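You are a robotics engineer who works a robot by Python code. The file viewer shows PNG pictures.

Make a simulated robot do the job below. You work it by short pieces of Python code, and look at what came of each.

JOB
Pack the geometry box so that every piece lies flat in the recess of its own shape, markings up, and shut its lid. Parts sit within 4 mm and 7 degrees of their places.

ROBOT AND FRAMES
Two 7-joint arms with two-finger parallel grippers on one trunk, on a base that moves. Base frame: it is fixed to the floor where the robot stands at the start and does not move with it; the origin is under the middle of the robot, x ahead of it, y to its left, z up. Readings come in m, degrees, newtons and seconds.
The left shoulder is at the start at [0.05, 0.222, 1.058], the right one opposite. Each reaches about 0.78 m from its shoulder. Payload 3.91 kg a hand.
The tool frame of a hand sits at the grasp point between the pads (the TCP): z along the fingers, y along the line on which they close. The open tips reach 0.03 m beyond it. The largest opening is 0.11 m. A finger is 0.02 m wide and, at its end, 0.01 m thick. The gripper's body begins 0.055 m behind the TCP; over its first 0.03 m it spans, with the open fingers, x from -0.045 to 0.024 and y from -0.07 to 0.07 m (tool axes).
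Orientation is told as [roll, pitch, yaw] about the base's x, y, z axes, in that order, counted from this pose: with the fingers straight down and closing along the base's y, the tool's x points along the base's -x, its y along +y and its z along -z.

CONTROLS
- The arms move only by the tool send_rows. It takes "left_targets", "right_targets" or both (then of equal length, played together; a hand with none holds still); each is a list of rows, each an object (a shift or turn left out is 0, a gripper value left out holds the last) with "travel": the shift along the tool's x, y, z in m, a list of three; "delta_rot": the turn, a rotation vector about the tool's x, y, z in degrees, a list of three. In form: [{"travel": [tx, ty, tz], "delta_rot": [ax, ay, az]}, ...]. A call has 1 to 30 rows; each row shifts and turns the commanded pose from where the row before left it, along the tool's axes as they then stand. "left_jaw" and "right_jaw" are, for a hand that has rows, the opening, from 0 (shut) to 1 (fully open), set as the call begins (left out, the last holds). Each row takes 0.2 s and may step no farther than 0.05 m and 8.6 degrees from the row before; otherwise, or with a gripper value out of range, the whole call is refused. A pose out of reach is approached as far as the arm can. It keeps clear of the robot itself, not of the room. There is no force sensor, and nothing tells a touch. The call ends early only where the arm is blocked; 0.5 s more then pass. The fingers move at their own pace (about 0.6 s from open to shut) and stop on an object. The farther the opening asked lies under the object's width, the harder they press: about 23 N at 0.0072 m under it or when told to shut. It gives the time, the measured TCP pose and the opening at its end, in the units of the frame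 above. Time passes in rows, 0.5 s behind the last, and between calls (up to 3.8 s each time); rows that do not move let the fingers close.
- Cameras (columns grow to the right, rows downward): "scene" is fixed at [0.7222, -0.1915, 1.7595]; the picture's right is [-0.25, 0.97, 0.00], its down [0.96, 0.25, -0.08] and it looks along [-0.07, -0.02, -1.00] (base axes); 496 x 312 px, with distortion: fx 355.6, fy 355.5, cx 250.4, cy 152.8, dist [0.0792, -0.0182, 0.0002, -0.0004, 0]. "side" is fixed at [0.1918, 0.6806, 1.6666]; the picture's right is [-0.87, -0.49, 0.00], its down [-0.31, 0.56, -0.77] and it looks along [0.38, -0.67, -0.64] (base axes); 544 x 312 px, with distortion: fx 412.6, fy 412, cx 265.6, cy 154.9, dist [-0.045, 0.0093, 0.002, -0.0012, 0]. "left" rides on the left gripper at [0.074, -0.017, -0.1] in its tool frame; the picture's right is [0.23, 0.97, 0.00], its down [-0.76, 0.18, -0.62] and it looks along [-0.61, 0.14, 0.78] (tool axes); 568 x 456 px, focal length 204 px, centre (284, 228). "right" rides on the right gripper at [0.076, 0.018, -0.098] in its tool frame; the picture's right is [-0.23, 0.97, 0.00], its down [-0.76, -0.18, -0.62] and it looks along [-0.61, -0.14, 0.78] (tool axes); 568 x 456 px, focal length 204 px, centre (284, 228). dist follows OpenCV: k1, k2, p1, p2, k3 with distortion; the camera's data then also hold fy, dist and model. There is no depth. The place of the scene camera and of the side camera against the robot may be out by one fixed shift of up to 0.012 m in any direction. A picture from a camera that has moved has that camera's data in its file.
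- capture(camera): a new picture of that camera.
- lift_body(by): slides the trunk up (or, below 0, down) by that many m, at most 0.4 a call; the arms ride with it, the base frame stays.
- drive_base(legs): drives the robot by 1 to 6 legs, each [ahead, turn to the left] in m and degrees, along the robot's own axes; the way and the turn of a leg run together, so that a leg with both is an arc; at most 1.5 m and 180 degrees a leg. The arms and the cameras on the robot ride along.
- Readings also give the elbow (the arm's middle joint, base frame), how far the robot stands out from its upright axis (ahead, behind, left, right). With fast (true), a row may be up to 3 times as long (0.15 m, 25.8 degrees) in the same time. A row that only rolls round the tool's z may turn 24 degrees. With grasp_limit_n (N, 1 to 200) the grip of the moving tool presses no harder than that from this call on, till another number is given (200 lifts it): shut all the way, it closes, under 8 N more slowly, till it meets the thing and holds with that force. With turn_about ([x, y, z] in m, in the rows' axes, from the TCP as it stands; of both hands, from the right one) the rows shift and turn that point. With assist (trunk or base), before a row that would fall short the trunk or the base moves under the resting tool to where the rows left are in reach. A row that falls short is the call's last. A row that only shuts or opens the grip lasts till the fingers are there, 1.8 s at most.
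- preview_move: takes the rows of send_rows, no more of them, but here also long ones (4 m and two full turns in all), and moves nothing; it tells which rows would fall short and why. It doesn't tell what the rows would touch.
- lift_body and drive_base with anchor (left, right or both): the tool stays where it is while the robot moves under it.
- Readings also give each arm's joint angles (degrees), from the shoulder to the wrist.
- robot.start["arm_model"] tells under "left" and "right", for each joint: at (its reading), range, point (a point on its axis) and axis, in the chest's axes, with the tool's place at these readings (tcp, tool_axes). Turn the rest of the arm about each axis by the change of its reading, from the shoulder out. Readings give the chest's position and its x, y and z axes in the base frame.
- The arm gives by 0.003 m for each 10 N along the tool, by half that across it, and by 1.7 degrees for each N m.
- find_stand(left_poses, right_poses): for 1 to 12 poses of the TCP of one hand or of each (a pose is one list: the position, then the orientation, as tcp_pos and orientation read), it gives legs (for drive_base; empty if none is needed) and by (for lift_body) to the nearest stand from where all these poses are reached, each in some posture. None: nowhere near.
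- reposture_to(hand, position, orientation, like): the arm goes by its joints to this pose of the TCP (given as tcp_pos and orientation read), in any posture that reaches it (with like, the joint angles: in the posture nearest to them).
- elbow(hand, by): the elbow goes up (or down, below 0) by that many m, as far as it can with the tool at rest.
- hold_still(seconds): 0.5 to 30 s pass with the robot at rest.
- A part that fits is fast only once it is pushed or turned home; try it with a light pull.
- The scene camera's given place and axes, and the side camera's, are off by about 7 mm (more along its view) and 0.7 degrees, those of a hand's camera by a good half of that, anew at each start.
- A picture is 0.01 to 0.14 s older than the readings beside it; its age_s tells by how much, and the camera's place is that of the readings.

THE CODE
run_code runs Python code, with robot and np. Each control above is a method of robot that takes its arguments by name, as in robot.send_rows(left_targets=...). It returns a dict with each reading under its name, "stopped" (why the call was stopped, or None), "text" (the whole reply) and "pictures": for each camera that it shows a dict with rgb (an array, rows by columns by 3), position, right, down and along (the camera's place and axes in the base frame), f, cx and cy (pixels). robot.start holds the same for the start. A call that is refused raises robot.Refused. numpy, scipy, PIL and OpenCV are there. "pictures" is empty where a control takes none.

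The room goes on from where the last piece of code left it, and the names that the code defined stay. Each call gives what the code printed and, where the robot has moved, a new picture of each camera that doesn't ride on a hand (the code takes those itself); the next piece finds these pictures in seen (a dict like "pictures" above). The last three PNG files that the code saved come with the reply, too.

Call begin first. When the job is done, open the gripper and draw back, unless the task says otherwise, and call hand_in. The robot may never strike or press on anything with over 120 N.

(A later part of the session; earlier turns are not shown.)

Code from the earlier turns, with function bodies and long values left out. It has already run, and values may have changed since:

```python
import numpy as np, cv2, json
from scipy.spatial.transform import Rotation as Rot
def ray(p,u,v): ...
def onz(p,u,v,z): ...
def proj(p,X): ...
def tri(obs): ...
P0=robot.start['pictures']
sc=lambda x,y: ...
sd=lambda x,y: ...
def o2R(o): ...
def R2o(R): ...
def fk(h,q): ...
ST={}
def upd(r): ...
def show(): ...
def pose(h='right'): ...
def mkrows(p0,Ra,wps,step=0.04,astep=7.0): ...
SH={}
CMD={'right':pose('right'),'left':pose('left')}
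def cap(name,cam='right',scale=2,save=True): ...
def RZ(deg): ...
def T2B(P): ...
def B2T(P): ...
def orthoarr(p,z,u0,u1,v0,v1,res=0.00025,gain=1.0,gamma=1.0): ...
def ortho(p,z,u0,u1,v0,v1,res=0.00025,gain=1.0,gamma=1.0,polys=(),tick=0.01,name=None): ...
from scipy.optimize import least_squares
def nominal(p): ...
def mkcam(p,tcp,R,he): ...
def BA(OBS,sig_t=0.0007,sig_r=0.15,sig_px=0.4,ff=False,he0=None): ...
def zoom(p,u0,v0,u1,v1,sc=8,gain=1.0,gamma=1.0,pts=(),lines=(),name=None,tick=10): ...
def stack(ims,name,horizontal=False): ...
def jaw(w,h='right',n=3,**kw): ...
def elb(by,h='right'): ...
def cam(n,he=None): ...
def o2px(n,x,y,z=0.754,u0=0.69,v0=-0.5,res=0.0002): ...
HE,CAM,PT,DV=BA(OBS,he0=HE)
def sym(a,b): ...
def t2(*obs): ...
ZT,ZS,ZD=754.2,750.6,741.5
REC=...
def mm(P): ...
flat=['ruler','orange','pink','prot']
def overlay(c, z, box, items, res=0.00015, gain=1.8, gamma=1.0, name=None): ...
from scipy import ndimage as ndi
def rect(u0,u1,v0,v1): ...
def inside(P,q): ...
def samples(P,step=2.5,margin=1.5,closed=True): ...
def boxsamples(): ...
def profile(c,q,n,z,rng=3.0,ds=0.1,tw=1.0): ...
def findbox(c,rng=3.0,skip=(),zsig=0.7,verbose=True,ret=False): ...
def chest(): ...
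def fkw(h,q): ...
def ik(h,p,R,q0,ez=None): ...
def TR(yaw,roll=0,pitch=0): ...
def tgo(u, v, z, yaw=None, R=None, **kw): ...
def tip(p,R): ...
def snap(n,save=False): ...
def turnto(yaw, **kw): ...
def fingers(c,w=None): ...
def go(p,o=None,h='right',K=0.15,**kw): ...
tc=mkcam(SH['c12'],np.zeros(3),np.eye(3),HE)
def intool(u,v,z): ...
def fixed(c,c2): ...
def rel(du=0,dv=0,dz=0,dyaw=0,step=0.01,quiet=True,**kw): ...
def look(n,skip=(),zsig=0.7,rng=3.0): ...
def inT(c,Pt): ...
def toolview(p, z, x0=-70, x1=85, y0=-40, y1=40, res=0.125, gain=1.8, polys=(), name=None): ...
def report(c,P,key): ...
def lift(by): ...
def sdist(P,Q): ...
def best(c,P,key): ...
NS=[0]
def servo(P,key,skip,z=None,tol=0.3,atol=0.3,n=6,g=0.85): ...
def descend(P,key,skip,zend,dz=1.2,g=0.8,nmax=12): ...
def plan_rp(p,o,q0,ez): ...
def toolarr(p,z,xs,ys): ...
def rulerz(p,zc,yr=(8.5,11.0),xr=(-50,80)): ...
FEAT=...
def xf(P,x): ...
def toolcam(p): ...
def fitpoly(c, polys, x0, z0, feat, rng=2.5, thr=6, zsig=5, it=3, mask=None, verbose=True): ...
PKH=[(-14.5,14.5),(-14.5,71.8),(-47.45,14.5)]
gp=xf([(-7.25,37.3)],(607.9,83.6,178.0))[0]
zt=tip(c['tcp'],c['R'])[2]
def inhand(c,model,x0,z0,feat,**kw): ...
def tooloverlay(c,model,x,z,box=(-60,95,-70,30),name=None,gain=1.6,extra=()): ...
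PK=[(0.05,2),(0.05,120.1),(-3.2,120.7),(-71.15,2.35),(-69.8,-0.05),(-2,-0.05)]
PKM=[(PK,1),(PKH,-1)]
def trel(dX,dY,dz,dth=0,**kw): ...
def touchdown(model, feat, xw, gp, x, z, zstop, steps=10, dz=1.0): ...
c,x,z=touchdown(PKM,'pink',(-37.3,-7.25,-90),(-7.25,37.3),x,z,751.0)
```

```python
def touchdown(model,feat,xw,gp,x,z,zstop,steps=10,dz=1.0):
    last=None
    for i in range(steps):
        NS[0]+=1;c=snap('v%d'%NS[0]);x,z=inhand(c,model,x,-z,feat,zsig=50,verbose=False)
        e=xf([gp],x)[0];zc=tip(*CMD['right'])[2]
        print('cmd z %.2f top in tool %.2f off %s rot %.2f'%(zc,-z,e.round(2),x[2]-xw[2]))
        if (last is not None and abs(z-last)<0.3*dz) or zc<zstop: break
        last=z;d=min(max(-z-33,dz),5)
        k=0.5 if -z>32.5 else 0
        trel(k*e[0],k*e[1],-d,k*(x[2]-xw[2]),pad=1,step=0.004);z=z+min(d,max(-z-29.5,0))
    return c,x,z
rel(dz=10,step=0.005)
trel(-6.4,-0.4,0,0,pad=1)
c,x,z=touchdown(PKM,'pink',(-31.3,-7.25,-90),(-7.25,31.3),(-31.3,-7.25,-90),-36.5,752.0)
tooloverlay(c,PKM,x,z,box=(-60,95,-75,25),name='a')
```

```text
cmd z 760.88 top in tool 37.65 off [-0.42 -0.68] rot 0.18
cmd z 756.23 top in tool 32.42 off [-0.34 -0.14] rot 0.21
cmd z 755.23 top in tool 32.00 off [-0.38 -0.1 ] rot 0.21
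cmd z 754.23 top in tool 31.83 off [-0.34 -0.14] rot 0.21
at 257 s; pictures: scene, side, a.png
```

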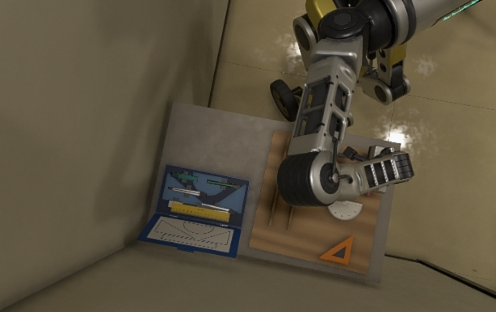

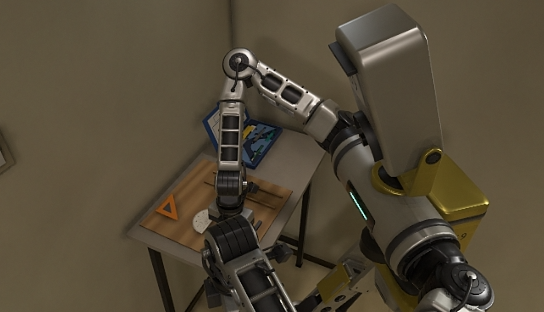

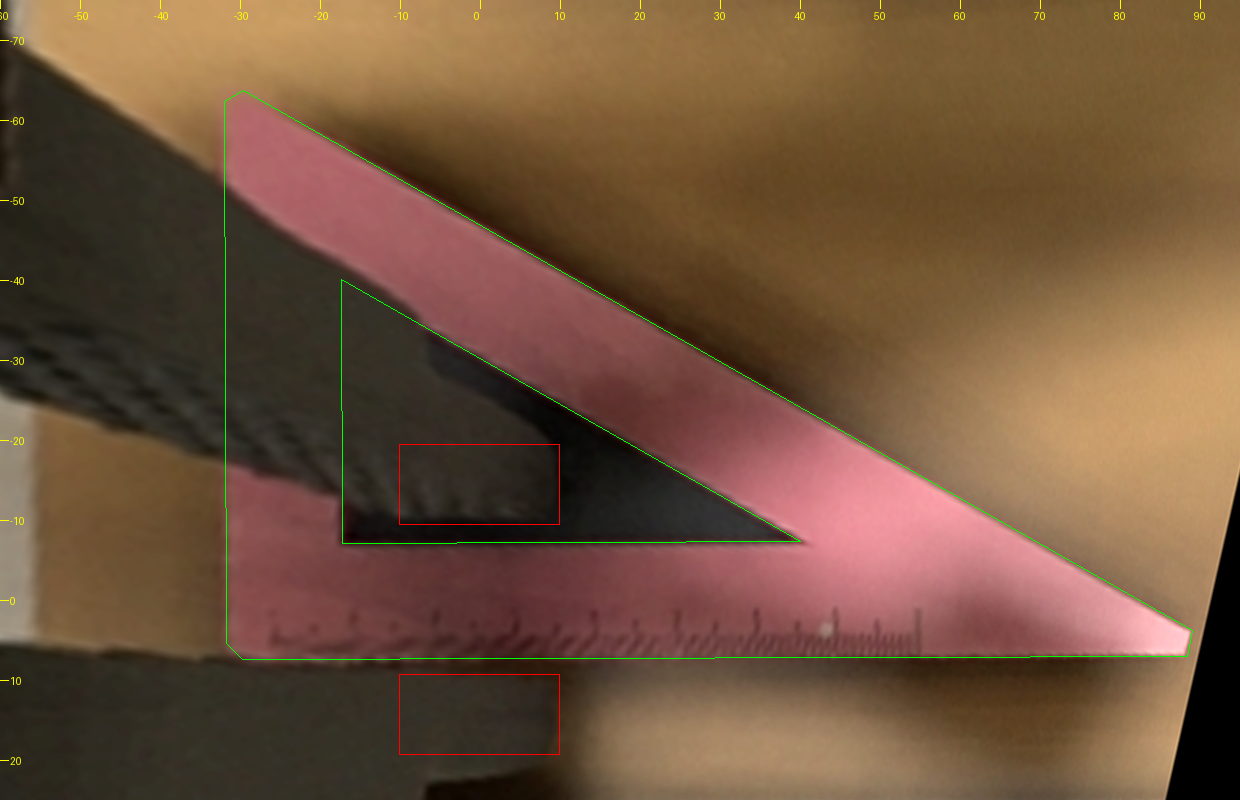

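```python
rel(dz=12,step=0.006);rel(dz=35,step=0.02)
stack([zoom(P0['scene'],0,200,200,312,sc=5,gain=2.0),zoom(P0['side'],180,0,340,150,sc=5,gain=2.0)],'a')
zoom(P0['right'],170,0,330,240,sc=5,gain=2.0,name='b')
```

```text
at 259 s; pictures: scene, side, a.png, b.png
```

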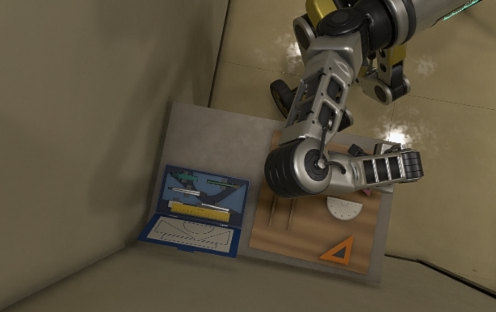

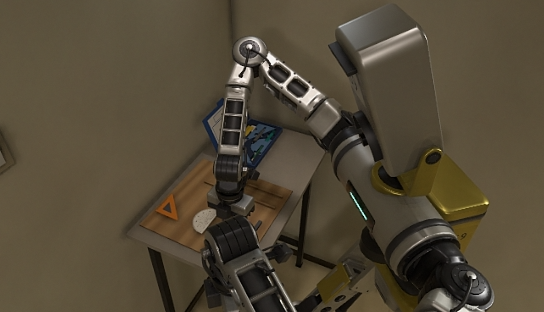

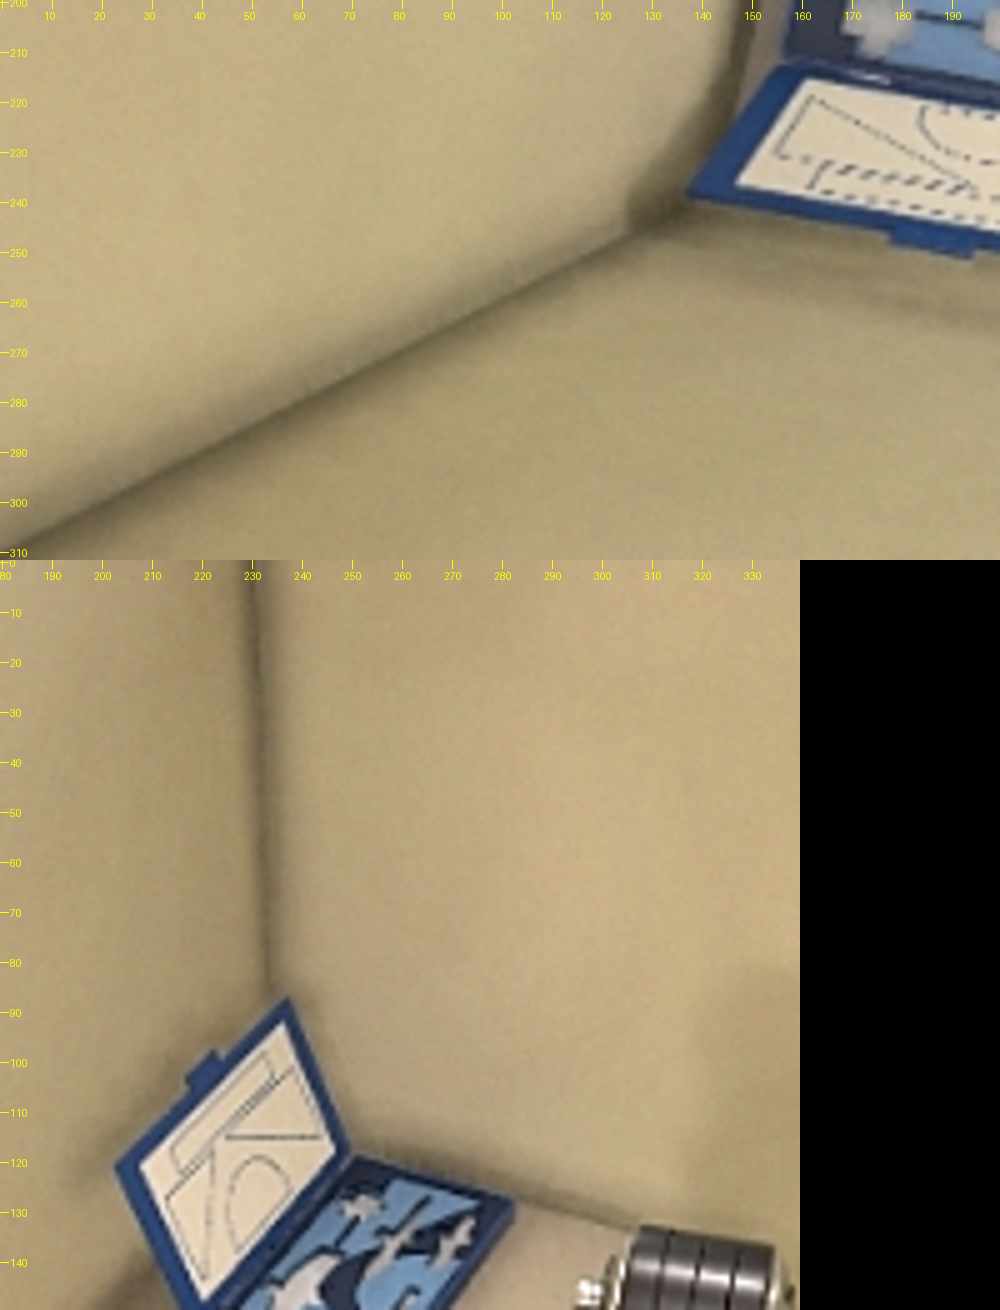

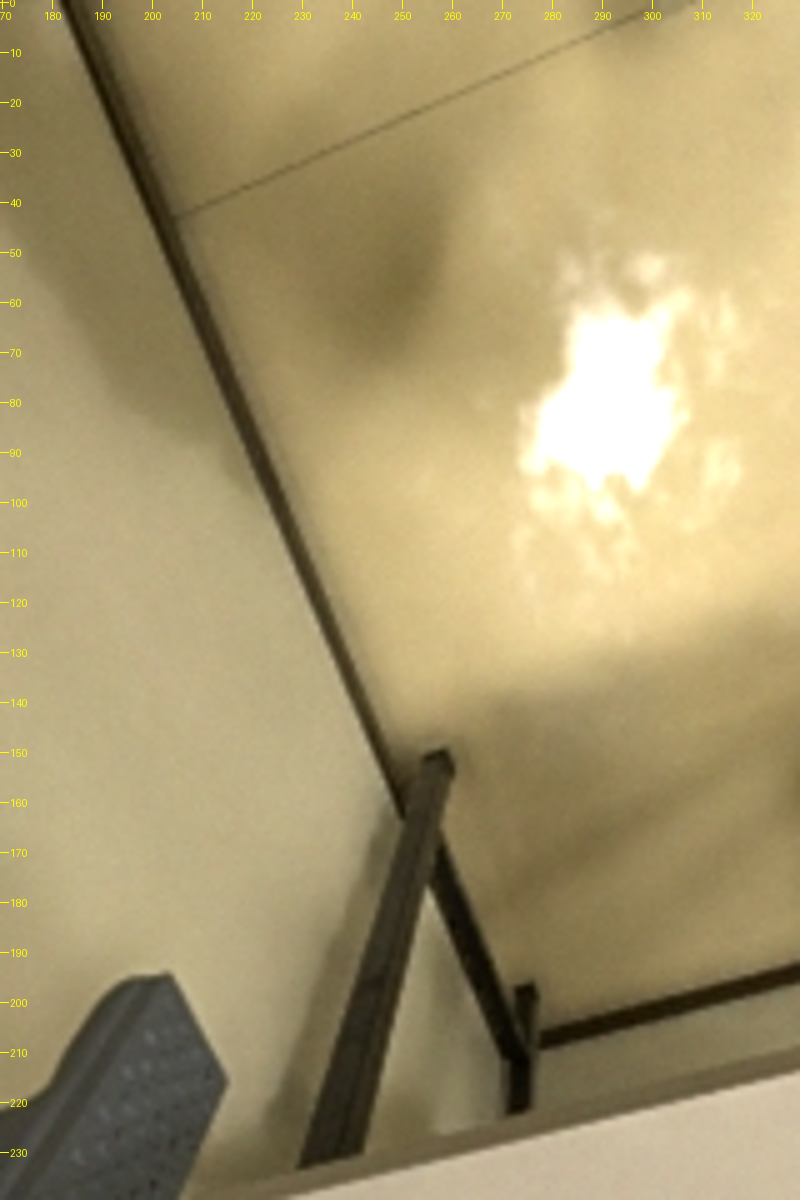

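```python
KP=[((691.3,-246.5,756),(598,450),(728,480)),((691.3,-489,756),(182,370),(866,287)),((881,-246.5,881),(533,832),(466,258)),((881,-489,881),(38,746),(638,88)),((605,-37,754),(1005,360),(700,746)),((608.5,83,754),(1218,408),(592,900)),((869,-27,754),(947,838),(315,620)),((678,80,754),(1195,530),(487,852))]
def pnp(p,X,uv):
    def mk(x):
        q=dict(p);q['position']=p['position']+x[:3];Rr=Rot.from_rotvec(x[3:]).as_matrix()
        for k in('right','down','along'): q[k]=Rr@p[k]
        return q
    s=least_squares(lambda x:np.r_[(proj(mk(x),X)-uv).ravel()/0.5,x[:3]/0.012,x[3:]/0.012],np.zeros(6),loss='soft_l1')
    print((proj(mk(s.x),X)-uv).round(1).tolist(),s.x.round(4));return mk(s.x)
X=T2B(np.array([k[0] for k in KP])/1000)
SCN=pnp(P0['scene'],X,np.array([sc(*k[1])[1:] for k in KP]));SID=pnp(P0['side'],X,np.array([sd(*k[2])[1:] for k in KP]))
def corner(x):
    r=[]
    for p,pts in((SCN,[(0,310.7),(40,289.5),(80,269),(120,248.7)]),(SID,[(230.3,5),(232,40),(233,78)])):
        for u,v in pts:
            o,d=ray(p,u,v);o=B2T(o);d=B2T(d);n=np.array([-d[1],d[0]]);n/=np.linalg.norm(n);r.append(n@(x-o[:2]))
    return r
s=least_squares(corner,[0.92,-0.52]);print(s.x,np.round(s.fun,4))
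pr=dict(P0['right']);cr=mkcam(pr,np.array([0.3615,-0.241,0.9582]),o2R([0,0,0]),HE)
print('skirting foot',[(B2T(onz(cr,u,v,0))*1000).round() for u,v in[(187,0),(205,43),(227,100),(249,152)]])
print('skirting top (z=.08)',[(B2T(onz(cr,u,v,0.08))*1000).round() for u,v in[(181,0),(199.5,43),(223,100),(245,152)]])
```

```text
[[2.0, -0.8], [0.1, -0.1], [0.4, 0.7], [-0.2, -0.2], [-0.4, 0.3], [-0.0, -0.4], [-0.2, 0.5], [-0.3, -0.2]] [-0.0066  0.0065 -0.0048 -0.0115  0.0043 -0.0047]
[[-0.3, 0.9], [0.8, 0.2], [-0.5, 0.4], [0.0, -0.4], [0.1, 0.2], [0.6, -0.3], [-0.6, -0.2], [0.1, -0.3]] [-0.0107 -0.0035  0.0032  0.007   0.0072 -0.0023]
[ 0.92101481 -0.53553507] [-0.0014 -0.0002  0.0005  0.0013  0.0014  0.0011 -0.0026]
skirting foot [array([  10., -510.,    0.]), array([ 127., -508.,    0.]), array([ 320., -513.,    0.]), array([ 556., -510.,    0.])]
skirting top (z=.08) [array([  25., -508.,   80.]), array([ 133., -507.,   80.]), array([ 312., -509.,   80.]), array([ 530., -508.,   80.])]
at 259 s; pictures: none, as the robot has not moved
```

```python
hv=np.array([0.498,0.867]);hv/=np.linalg.norm(hv);nh=np.array([-hv[1],hv[0]]);GPK=31.9*nh+5.8*hv
def toolR(xdir,lean=0):
    # tool x along xdir (table frame); the body leans toward +x by 'lean' degrees
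    X=np.r_[xdir,0]/np.linalg.norm(xdir);Z=np.array([0,0,-1.]);a=np.radians(lean)
    X2=np.cos(a)*X+np.sin(a)*Z;Z2=np.cos(a)*Z-np.sin(a)*X
    return RZ(4.2)@np.stack([X2,np.cross(Z2,X2),Z2],1)
xp=np.array([607.9,83.6,178.0]);gp=xf([GPK],xp)[0];Rp=toolR(RZ(xp[2])[:2,:2]@hv,9);print(gp,R2o(Rp))
tgo(*gp,795,R=Rp,jaw=0.067/0.11)
tgo(*gp,764,R=Rp,step=0.01,pad=2)
def measure(c,model,x,z,feat,gp,zs=50):
    x,z=fitpoly(c,model,x,z,FEAT[feat],zsig=zs)
    G=T2B(np.r_[xf([gp],x)[0],z]);g=c['R'].T@(G-c['tcp']*1000)
    return x,z,g
c=snap('g2');x,z,g=measure(c,PKM,xp,754,'pink',GPK);print(g.round(2),tip(c['tcp'],c['R']),c['w'])
overlay(c,z,(560,700,-50,115),[(xf(PK,x),z,'lime')]+[(F[:,:2]+(B2T(c['R'][:,2])*(F[:,2].mean()-z))[:2],z,'red') for F in fingers(c)],res=0.00013,gain=1.6,name='a')
```

```text
[631.92758398  61.83017666] [ 0.         -9.         62.32717895]
r [0.6223, 0.1034, 0.824] [0.1, -8.8, 62.2] err [-1.2 -0.4 -0.6] [-0.1  0.2 -0.1] w 0.0667 q [-51.8, 125.7, 30.9, 132.7, -99.7, 51.1, -125.2] elb [0.682, -0.1536, 1.1722] cz 1.0729
r [0.6243, 0.1037, 0.7934] [0.0, -8.8, 62.3] err [ 0.8 -0.1 -0.2] [-0.2  0.1 -0. ] w 0.0667 q [-56.5, 129.5, 27.7, 130.6, -106.1, 45.3, -120.3] elb [0.6852, -0.1297, 1.1673] cz 1.0731
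fit [606.7   85.92 177.85] z 754.46 n 227 mad 0.10 {(0, 0): (0.0, 55), (0, 2): (0.01, 66), (0, 4): (0.04, 32), (1, 0): (0.1, 27), (1, 1): (0.19, 32), (1, 2): (0.31, 15)}
[ 0.15  2.75 39.36] [632.34298294  61.53227728 763.73247631] 0.0667
at 261 s; pictures: scene, side, a.png
```

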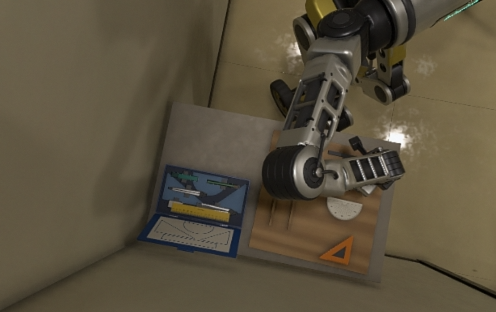

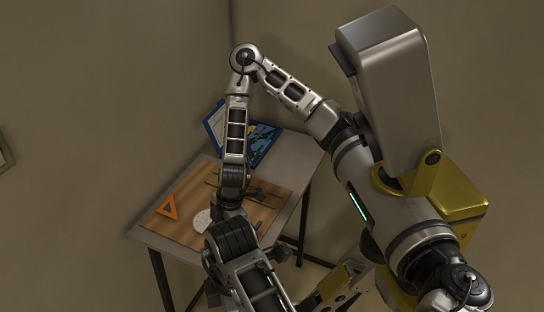

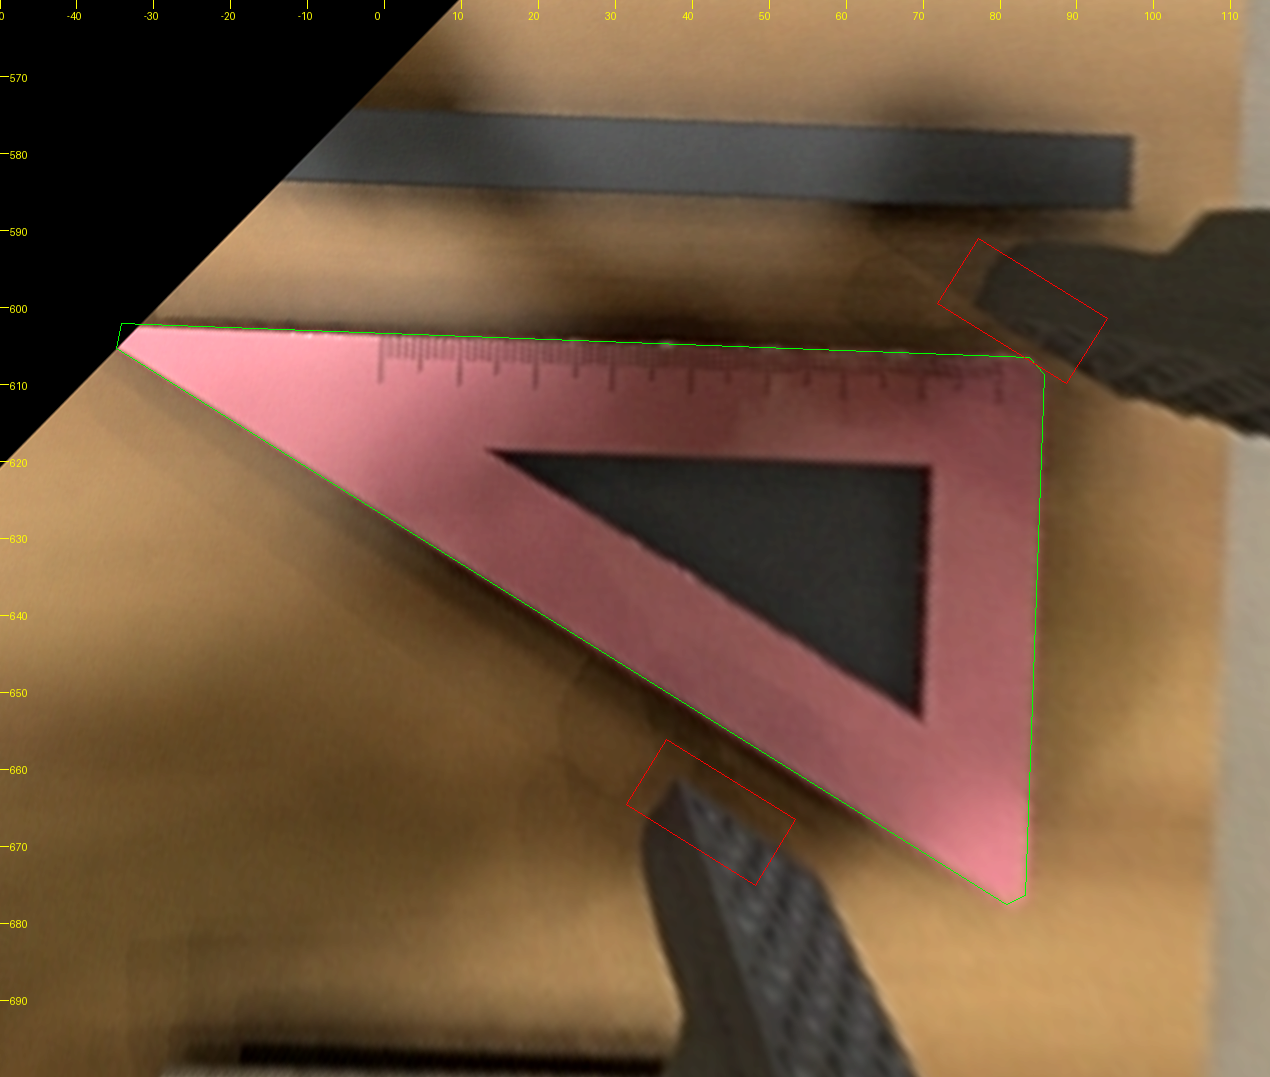

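```python
def tmove(g,dyaw=0,**kw):
    d=B2T(CMD['right'][1]@np.array(g,float));return rel(*d,dyaw,**kw)
def approach(model,x,z,feat,gp,xdir,ztop,n=8):
    for i in range(n):
        NS[0]+=1;c=snap('v%d'%NS[0]);x,z=fitpoly(c,model,x,z,FEAT[feat],zsig=50,verbose=False)
        g=c['R'].T@(T2B(np.r_[xf([gp],x)[0],z])-c['tcp']*1000)
        w=RZ(x[2])[:2,:2]@xdir;t=B2T(c['R'][:,0])[:2];da=np.degrees(np.arctan2(t[0]*w[1]-t[1]*w[0],t@w))
        print('grip point in tool',g.round(2),'rot %.2f'%da,'piece',x.round(1),round(z,1))
        e=g[2]-ztop
        if abs(e)<0.35 and abs(g[1])<0.8: break
        dz=0 if abs(g[1])>1.2 and g[2]>32 else (min(e-3,6) if e>5 else e*0.9)
        tmove([0.7*g[0],0.7*g[1],dz],0.7*da,pad=1,step=0.004)
    return c,x,z
c,x,z=approach(PKM,x,z,'pink',GPK,hv,28.3)
overlay(c,z,(560,700,-50,115),[(xf(PK,x),z,'lime')]+[(F[:,:2],z,'red') for F in fingers(c)],res=0.00013,gain=1.6,name='a')
```

```text
grip point in tool [ 0.11  2.76 39.31] rot -0.16 piece [606.7  86.  177.8] 754.5
grip point in tool [ 0.45  0.58 40.04] rot -0.16 piece [606.5  86.  177.9] 754.3
grip point in tool [1.000e-02 8.500e-01 3.379e+01] rot -0.10 piece [605.8  85.9 177.9] 754.0
grip point in tool [ 0.33  0.35 32.07] rot 0.33 piece [605.7  85.9 177.8] 753.6
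grip point in tool [-0.23  0.41 28.47] rot -0.10 piece [606.2  86.4 177.8] 754.2
at 264 s; pictures: scene, side, a.png
```

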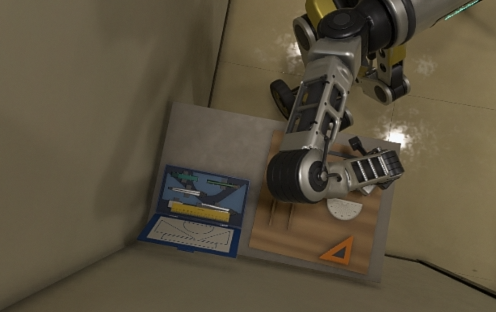

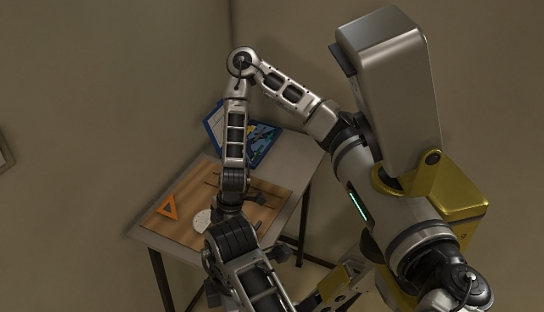

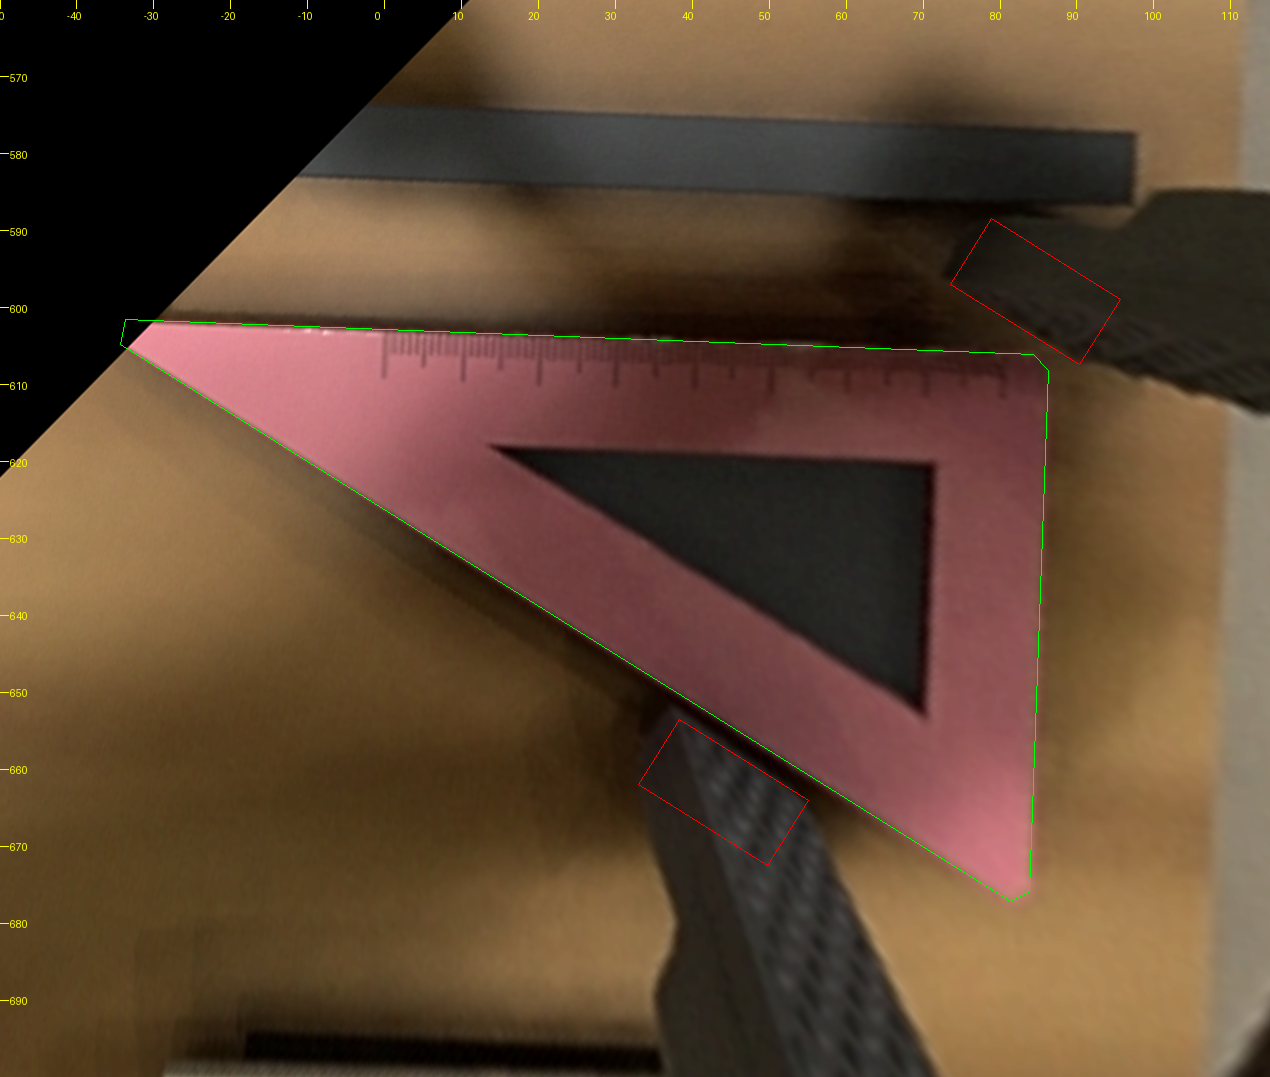

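```python
print(jaw(0,n=6,grasp_limit_n=12))
c1=snap('g3');x,z,g=measure(c1,PKM,x,z,'pink',GPK);print(g.round(2))
rel(dz=6,step=0.003,pad=3)
c=snap('g4');x,z,g=measure(c,PKM,x,z+6,'pink',GPK);print(g.round(2),c['w'])
stack([zoom(SH[n],150,0,480,260,sc=3,gain=1.5) for n in('g3','g4')],'a')
```

```text
0.0609
fit [606.56  86.36 177.92] z 754.20 n 219 mad 0.10 {(0, 0): (-0.0, 47), (0, 2): (0.0, 66), (0, 4): (0.08, 32), (1, 0): (-0.0, 27), (1, 1): (0.2, 32), (1, 2): (0.22, 15)}
[-0.28  0.07 28.47]
fit [606.56  86.58 177.99] z 759.88 n 223 mad 0.10 {(0, 0): (0.0, 51), (0, 2): (0.0, 66), (0, 4): (-0.0, 32), (1, 0): (0.1, 27), (1, 1): (0.1, 32), (1, 2): (0.4, 15)}
[-0.23  0.07 28.58] 0.0609
at 267 s; pictures: scene, side, a.png
```

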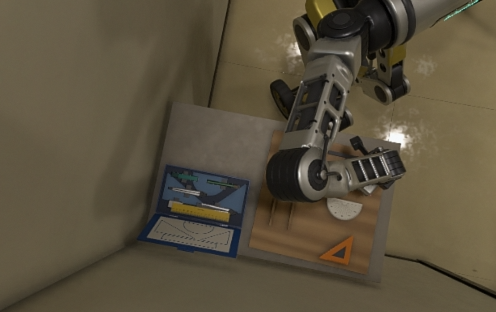

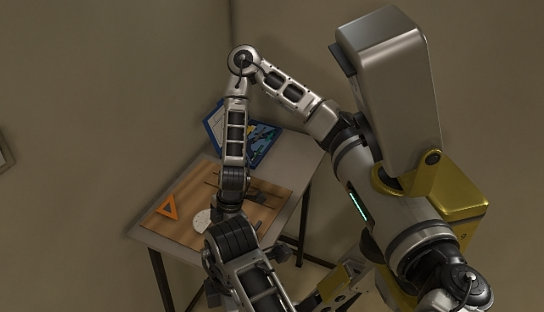

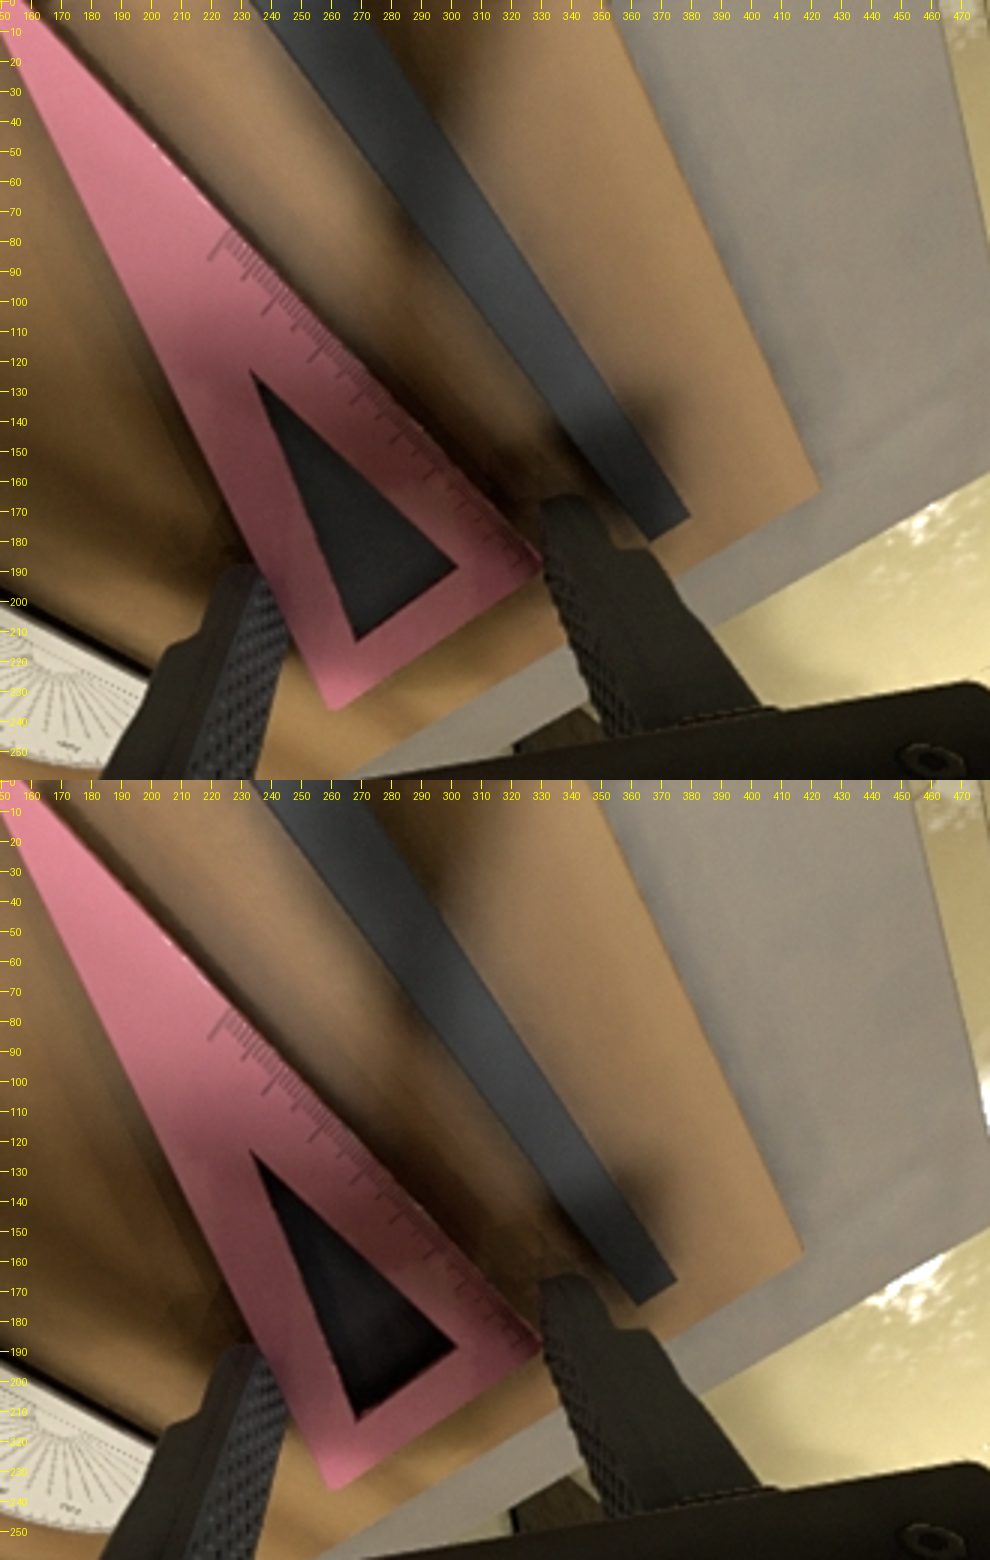

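```python
def totool(c,P,x,z):
    G=T2B(np.c_[xf(P,x),np.full(len(P),z)]);return (G-c['tcp']*1000)@c['R']
PKT=totool(c,PK,x,z);print(PKT.round(1))
REC['pink']=[(717.2,-479.5),(715.3,-475.9),(784.3,-355.6),(788.7,-356.4),(788.7,-476.5),(785.7,-479.5)]
REC['orange']=[(705.8,-260.1),(707.5,-255.9),(785.5,-255.9),(788.4,-258.5),(788.4,-336.8),(784,-338.3)]
REC['prot']=[(699.6,-409.6),(699.6,-310.4)]+[(706.8+49.6*np.sin(a),-360+49.6*np.cos(a)) for a in np.radians(np.arange(0,181,10))]
BS=boxsamples()
rel(dz=40,step=0.02)
tgo(680,0,805,R=toolR(RZ(120)[:2,:2]@hv,9),astep=6,quiet=True)
tgo(700,-100,805,R=toolR(RZ(60)[:2,:2]@hv,9),astep=6)
Rk=toolR(hv,9)
tgo(720,-250,805,R=Rk,astep=6)
gk=np.array([787.5,-478.3])+GPK;print(gk)
tgo(gk[0]-5,gk[1]+35,790,R=Rk,step=0.03,pad=2)
c=snap('g5',save=True)
```

```text
[[ -4.2  31.   29.2]
 [ 97.  -27.9  13.5]
 [ 95.9 -31.   13.6]
 [-39.  -30.9  34.5]
 [-40.4 -28.5  34.8]
 [ -7.   30.3  29.7]]
r [0.7023, -0.0452, 0.8362] [0.0, -9.2, -55.8] err [-0.5 -0.6  1.6] [-0.2 -0.1 -0.1] w 0.0609 q [-25.5, 83.1, 18.4, 128.2, -105.8, 94.8, -44.0] elb [0.6177, -0.3035, 1.0378] cz 1.0707
r [0.7378, -0.1926, 0.8357] [0.3, -9.1, -115.8] err [-0.6 -0.2  1.1] [-0.2 -0.2 -0.1] w 0.0609 q [-46.5, 60.2, 54.6, 113.6, -110.7, 109.9, -22.0] elb [0.5302, -0.3419, 0.9721] cz 1.0725
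[ 762.7272971  -457.38198884]
r [0.7879, -0.3615, 0.819] [0.2, -9.1, -115.7] err [-0.8  0.  -0.6] [-0.2 -0.1  0. ] w 0.0609 q [-52.4, 58.2, 66.7, 82.2, -117.9, 101.6, -57.8] elb [0.5139, -0.3568, 0.9798] cz 1.0725
at 277 s; pictures: scene, side, g5.png
```

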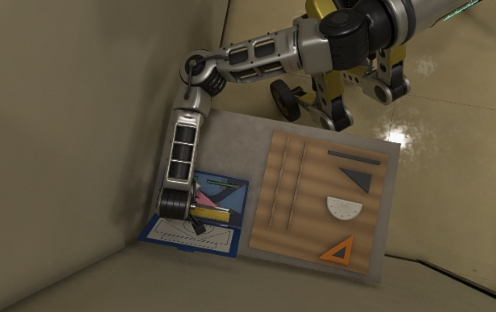

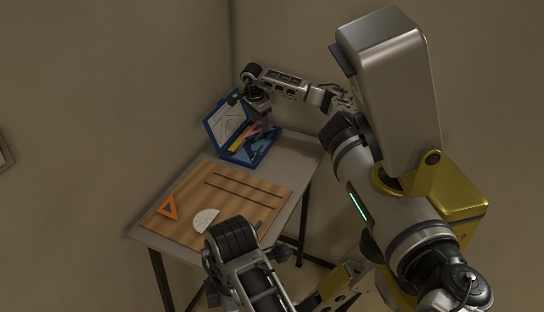

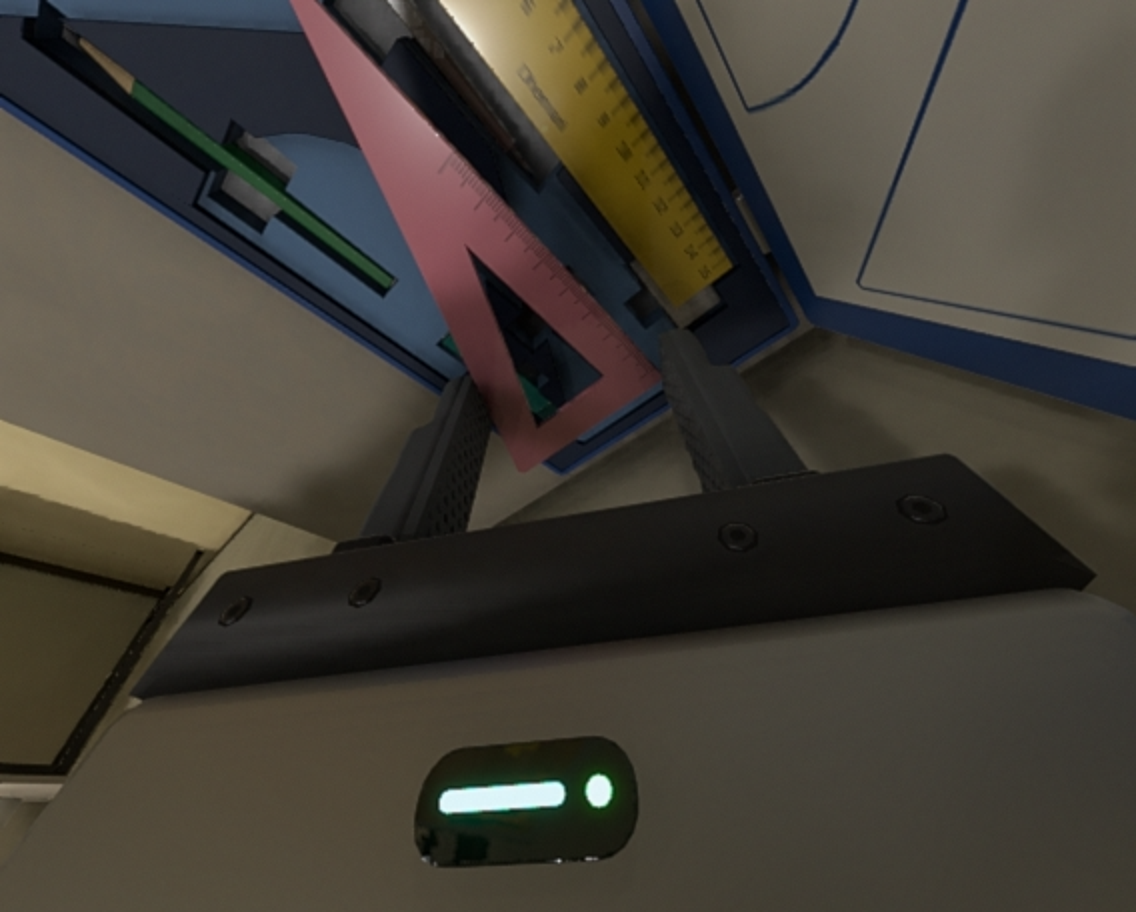

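```python
RU=rect(-12.2,12.2,-80.4,80.4)
for n in('r9',): xr,zr=fitpoly(cam(n),[(RU,1)],(804.6,-366.7,0),752.8,FEAT['ruler'],zsig=0.05)
EXTRA=[(q,n,752.8,'ruler',('ruler',i)) for q,n,i in samples(xf(RU,xr),step=2.5,margin=2)]
BOX0=np.zeros(3)
def findbox(c,rng=3.0,skip=(),zsig=0.7,verbose=True,ret=False,occ=()):
    c0=np.array([760,-370.]);x=np.r_[BOX0[0],BOX0[1],np.radians(BOX0[2]),0.7]
    def corrected(x):
        Rc=RZ(-np.degrees(x[2]));C0=T2B(np.r_[c0,0]/1000);sh=T2B([x[0],x[1],x[3]])/1000
        q=dict(c);q['position']=Rc@(c['position']-sh-C0)+C0
        for k in('right','down','along'): q[k]=Rc@c[k]
        q['corr']=(Rc,sh,C0);return q
    c['f32']=c['rgb'].astype(np.float32)
    mask=np.zeros(c['rgb'].shape[:2],np.uint8)
    if 'w' in c:
        w=c['w']*500
        parts=[[(a,s*b,d) for a in(-11,11) for b,d in((w-1,32),(w+11,32),(w+16,2),(w-1,-50),(w+21,-50))] for s in(1,-1)]+[[(a,b,d) for a in(22,-30) for b in(-57,57) for d in(-52,-70)]]+list(occ)
        for Pt in parts: cv2.fillConvexPoly(mask,cv2.convexHull(np.round(proj(tc,np.array(Pt,float)/1000)).astype(np.int32)),1)
        mask=cv2.dilate(mask,np.ones((9,9),np.uint8))
    for it,rg in enumerate((rng,1.3)):
        cc=corrected(x);o=B2T(cc['position'])*1000;M=[]
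        L=[(q,n,ZS if kind=='d' or np.dot(o[:2]-q,n)<0 else ZT,'blue',idn) for q,n,kind,idn in BS if not any(inside(P,q)>-2 for P in skip)]+EXTRA
        for q,n,z,ft,idn in L:
            uv=proj(cc,T2B(np.r_[q,z]/1000))[0]
            if not(0<=uv[0]<567 and 0<=uv[1]<455) or mask[int(uv[1]),int(uv[0])]: continue
            s,v=profile(cc,q,n,z,rg+1)
            if v is None: continue
            f=v[:,2]-v[:,0] if ft=='blue' else FEAT[ft](v)
            g=-ndi.gaussian_filter1d(f,4,order=1)*10
            i=np.argmax(np.where(np.abs(s)<=rg,g,-1e9));a=v[max(i-10,0)]
            if g[i]<4 or abs(s[i])>rg-.15: continue
            if ft=='blue' and ((a[2]-a[0])<0.3*a[2] or a[2]-a[0]<14): continue
            M.append((q,n,z,s[i],idn))
        A=np.array([[n[0],n[1],n[0]*-(q[1]-c0[1])+n[1]*(q[0]-c0[0]),np.dot(n,q-o[:2])/(o[2]-z)] for q,n,z,d,_ in M]);b=np.array([m[3] for m in M])
        d=np.zeros(4);W=np.ones(len(b));pri=np.array([1/3,1/3,1/np.radians(0.4),1/zsig])*2.5
        x0=np.r_[BOX0[0],BOX0[1],np.radians(BOX0[2]),0.7]
        for k in range(15):
            d=np.linalg.lstsq(np.r_[A*(W/0.3)[:,None],np.diag(pri)],np.r_[b*W/0.3,pri*(x0-x)],rcond=None)[0]
            res=A@d-b;W=1/np.sqrt(1+(res/0.35)**2)
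        x=x+d
    if verbose: print('box at du,dv %.2f %.2f rot %.2f dz %.2f  n %d mad %.2f'%(x[0],x[1],np.degrees(x[2]),x[3],len(b),np.median(np.abs(res))))
    return (corrected(x),M,res) if ret else corrected(x)
OCC=[PKT]
def look(n,skip=(),zsig=0.7,rng=3.0):
    c=snap(n);c2=fixed(c,findbox(c,skip=skip,zsig=zsig,rng=rng,occ=OCC));CAM[n]=c2
    print('tip',tip(c2['tcp'],c2['R']).round(2),'ori',(R2o(c2['R'])-[0,0,4.2]).round(2),'| cmd',tip(*CMD['right']).round(2),'w',c['w'])
    return c2
SK=[rect(791,820,-450,-285)]
BOX0[:]=(1,-0.5,0)
c=look('g6',skip=SK)
tgo(gk[0],gk[1]+12,772,R=Rk,step=0.01,pad=2)
c=look('g7',skip=SK)
Q=report(c,PKT,'pink')
x,z=fitpoly(c,PKM,(*(Q[0,:2]-PK[0]),0),Q[:,2].mean(),FEAT['pink'],zsig=50);print((totool(c,PK,x,z)-PKT).round(2))
overlay(c,z,(690,830,-495,-320),[(REC[k],ZT,'lime') for k in flat]+[(xf(RU,xr),752.8,'red')],res=0.00014,gain=2.0,name='a')
```

```text
fit [ 8.0445e+02 -3.6679e+02 -1.3000e-01] z 752.80 n 180 mad 0.11 {(0, 0): (-0.2, 79), (0, 1): (-0.02, 11), (0, 2): (-0.11, 79), (0, 3): (-0.58, 11)}
box at du,dv 1.80 0.41 rot 0.01 dz 0.85  n 207 mad 0.11
tip [ 755.54 -422.6   788.78] ori [   0.22   -9.04 -119.92] | cmd [ 757.61 -422.37  789.91] w 0.0609
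r [0.795, -0.3835, 0.8032] [0.2, -9.0, -115.7] err [-0.3  0.6  1.6] [-0.1 -0.2  0. ] w 0.0609 q [-51.8, 59.0, 64.5, 75.8, -118.2, 97.4, -62.0] elb [0.5184, -0.3541, 0.9805] cz 1.0725
box at du,dv 2.49 0.52 rot -0.02 dz 1.29  n 203 mad 0.18
tip [ 759.91 -445.27  771.4 ] ori [   0.18   -8.97 -119.9 ] | cmd [ 762.68 -445.29  772.24] w 0.0609
piece [[784.8, -464.2, 772.9], [784.7, -346.1, 772.5], [781.5, -345.5, 772.5], [713.6, -463.9, 772.9], [714.9, -466.3, 772.9], [782.7, -466.3, 772.9]]
clear [3.9, -9.5, -10.5, -7.5, -5.1, 6.0]
fit [ 7.8483e+02 -4.6596e+02 -1.8000e-01] z 773.70 n 216 mad 0.10 {(0, 0): (0.0, 54), (0, 2): (0.0, 62), (0, 4): (0.0, 27), (1, 0): (-0.0, 27), (1, 1): (-0.0, 32), (1, 2): (1.3, 14)}
[[ 0.14 -0.04 -0.84]
 [ 0.29  0.33 -1.22]
 [ 0.3   0.33 -1.22]
 [ 0.36 -0.17 -0.87]
 [ 0.35 -0.17 -0.87]
 [ 0.14 -0.05 -0.83]]
at 278 s; pictures: scene, side, a.png
```

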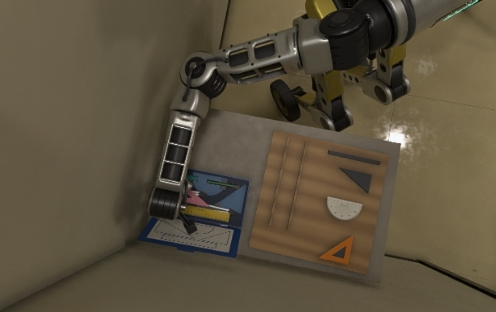

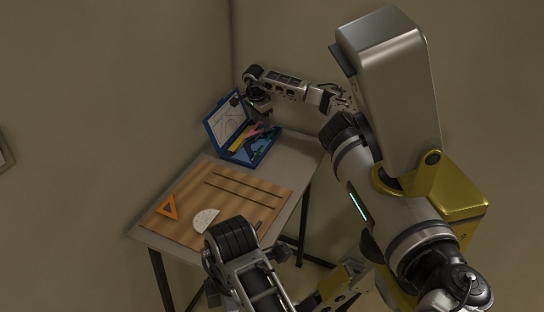

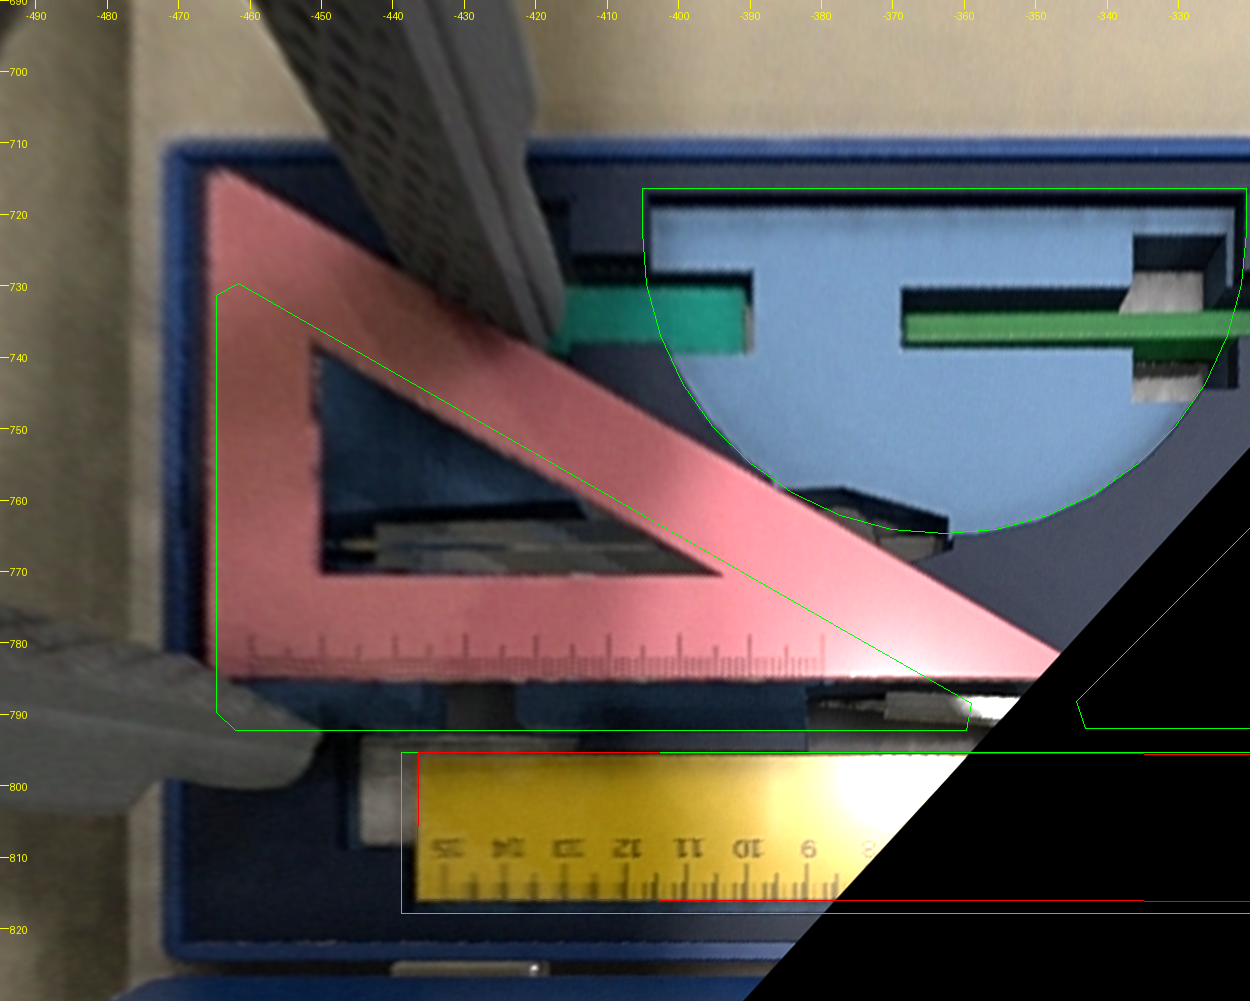

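```python
PKT=(PKT+totool(c,PK,x,z))/2;OCC=[PKT];BOX0[:]=(2,0.3,0)
rel(2.7,-12,-4,0,step=0.004,pad=2)
c=look('g8',skip=SK);Q=report(c,PKT,'pink');print(best(c,PKT,'pink'),ST['right_joint angles'],ST['right_elbow'])
rel(0,0,-5,0,step=0.003,pad=2)
c=servo(PKT,'pink',SK,n=3,tol=0.4,atol=0.3,g=0.6);Q=report(c,PKT,'pink')
overlay(c,Q[:,2].mean(),(690,830,-495,-320),[(REC[k],ZT,'lime') for k in flat]+[(REC['pink'],Q[:,2].mean(),'yellow')],res=0.00014,gain=2.0,name='a')
```

```text
box at du,dv 2.63 -0.24 rot -0.07 dz 1.24  n 197 mad 0.19
tip [ 762.42 -457.16  767.62] ori [   0.16   -9.02 -119.9 ] | cmd [ 765.38 -457.29  768.24] w 0.0609
piece [[787.4, -476.0, 769.5], [787.5, -357.9, 769.3], [784.3, -357.3, 769.3], [716.2, -475.5, 769.6], [717.5, -477.9, 769.6], [785.3, -478.0, 769.5]]
clear [1.3, 1.2, 0.8, 0.6, 1.0, 1.3]
(array([0.34563846, 0.12913   , 0.10249681]), array([0.93198188, 0.55657679, 1.64766455, 1.18449654, 1.32380126,
       1.48054487]), array([1.28844015, 0.86188368, 1.45246947, 0.96512702, 1.17724149,
       1.62125331])) [-51.6, 59.8, 64.0, 72.2, -118.1, 95.9, -64.3] [0.5242, -0.3513, 0.9792]
box at du,dv 2.09 0.39 rot -0.04 dz 1.42  n 195 mad 0.19
tip [ 762.61 -457.26  762.24] ori [   0.2    -9.03 -119.89] | cmd [ 765.38 -457.29  763.24] w 0.0609
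   need [0.16 0.24 0.09] dz 0.0 clear [1.  0.8 1.7 1.  1.1 1.4] best 0.86
piece [[787.5, -476.1, 764.2], [787.7, -358.0, 763.9], [784.4, -357.4, 763.8], [716.3, -475.6, 764.2], [717.7, -478.0, 764.2], [785.5, -478.1, 764.2]]
clear [1.1, 1.0, 1.0, 0.8, 1.1, 1.1]
at 281 s; pictures: scene, side, a.png
```

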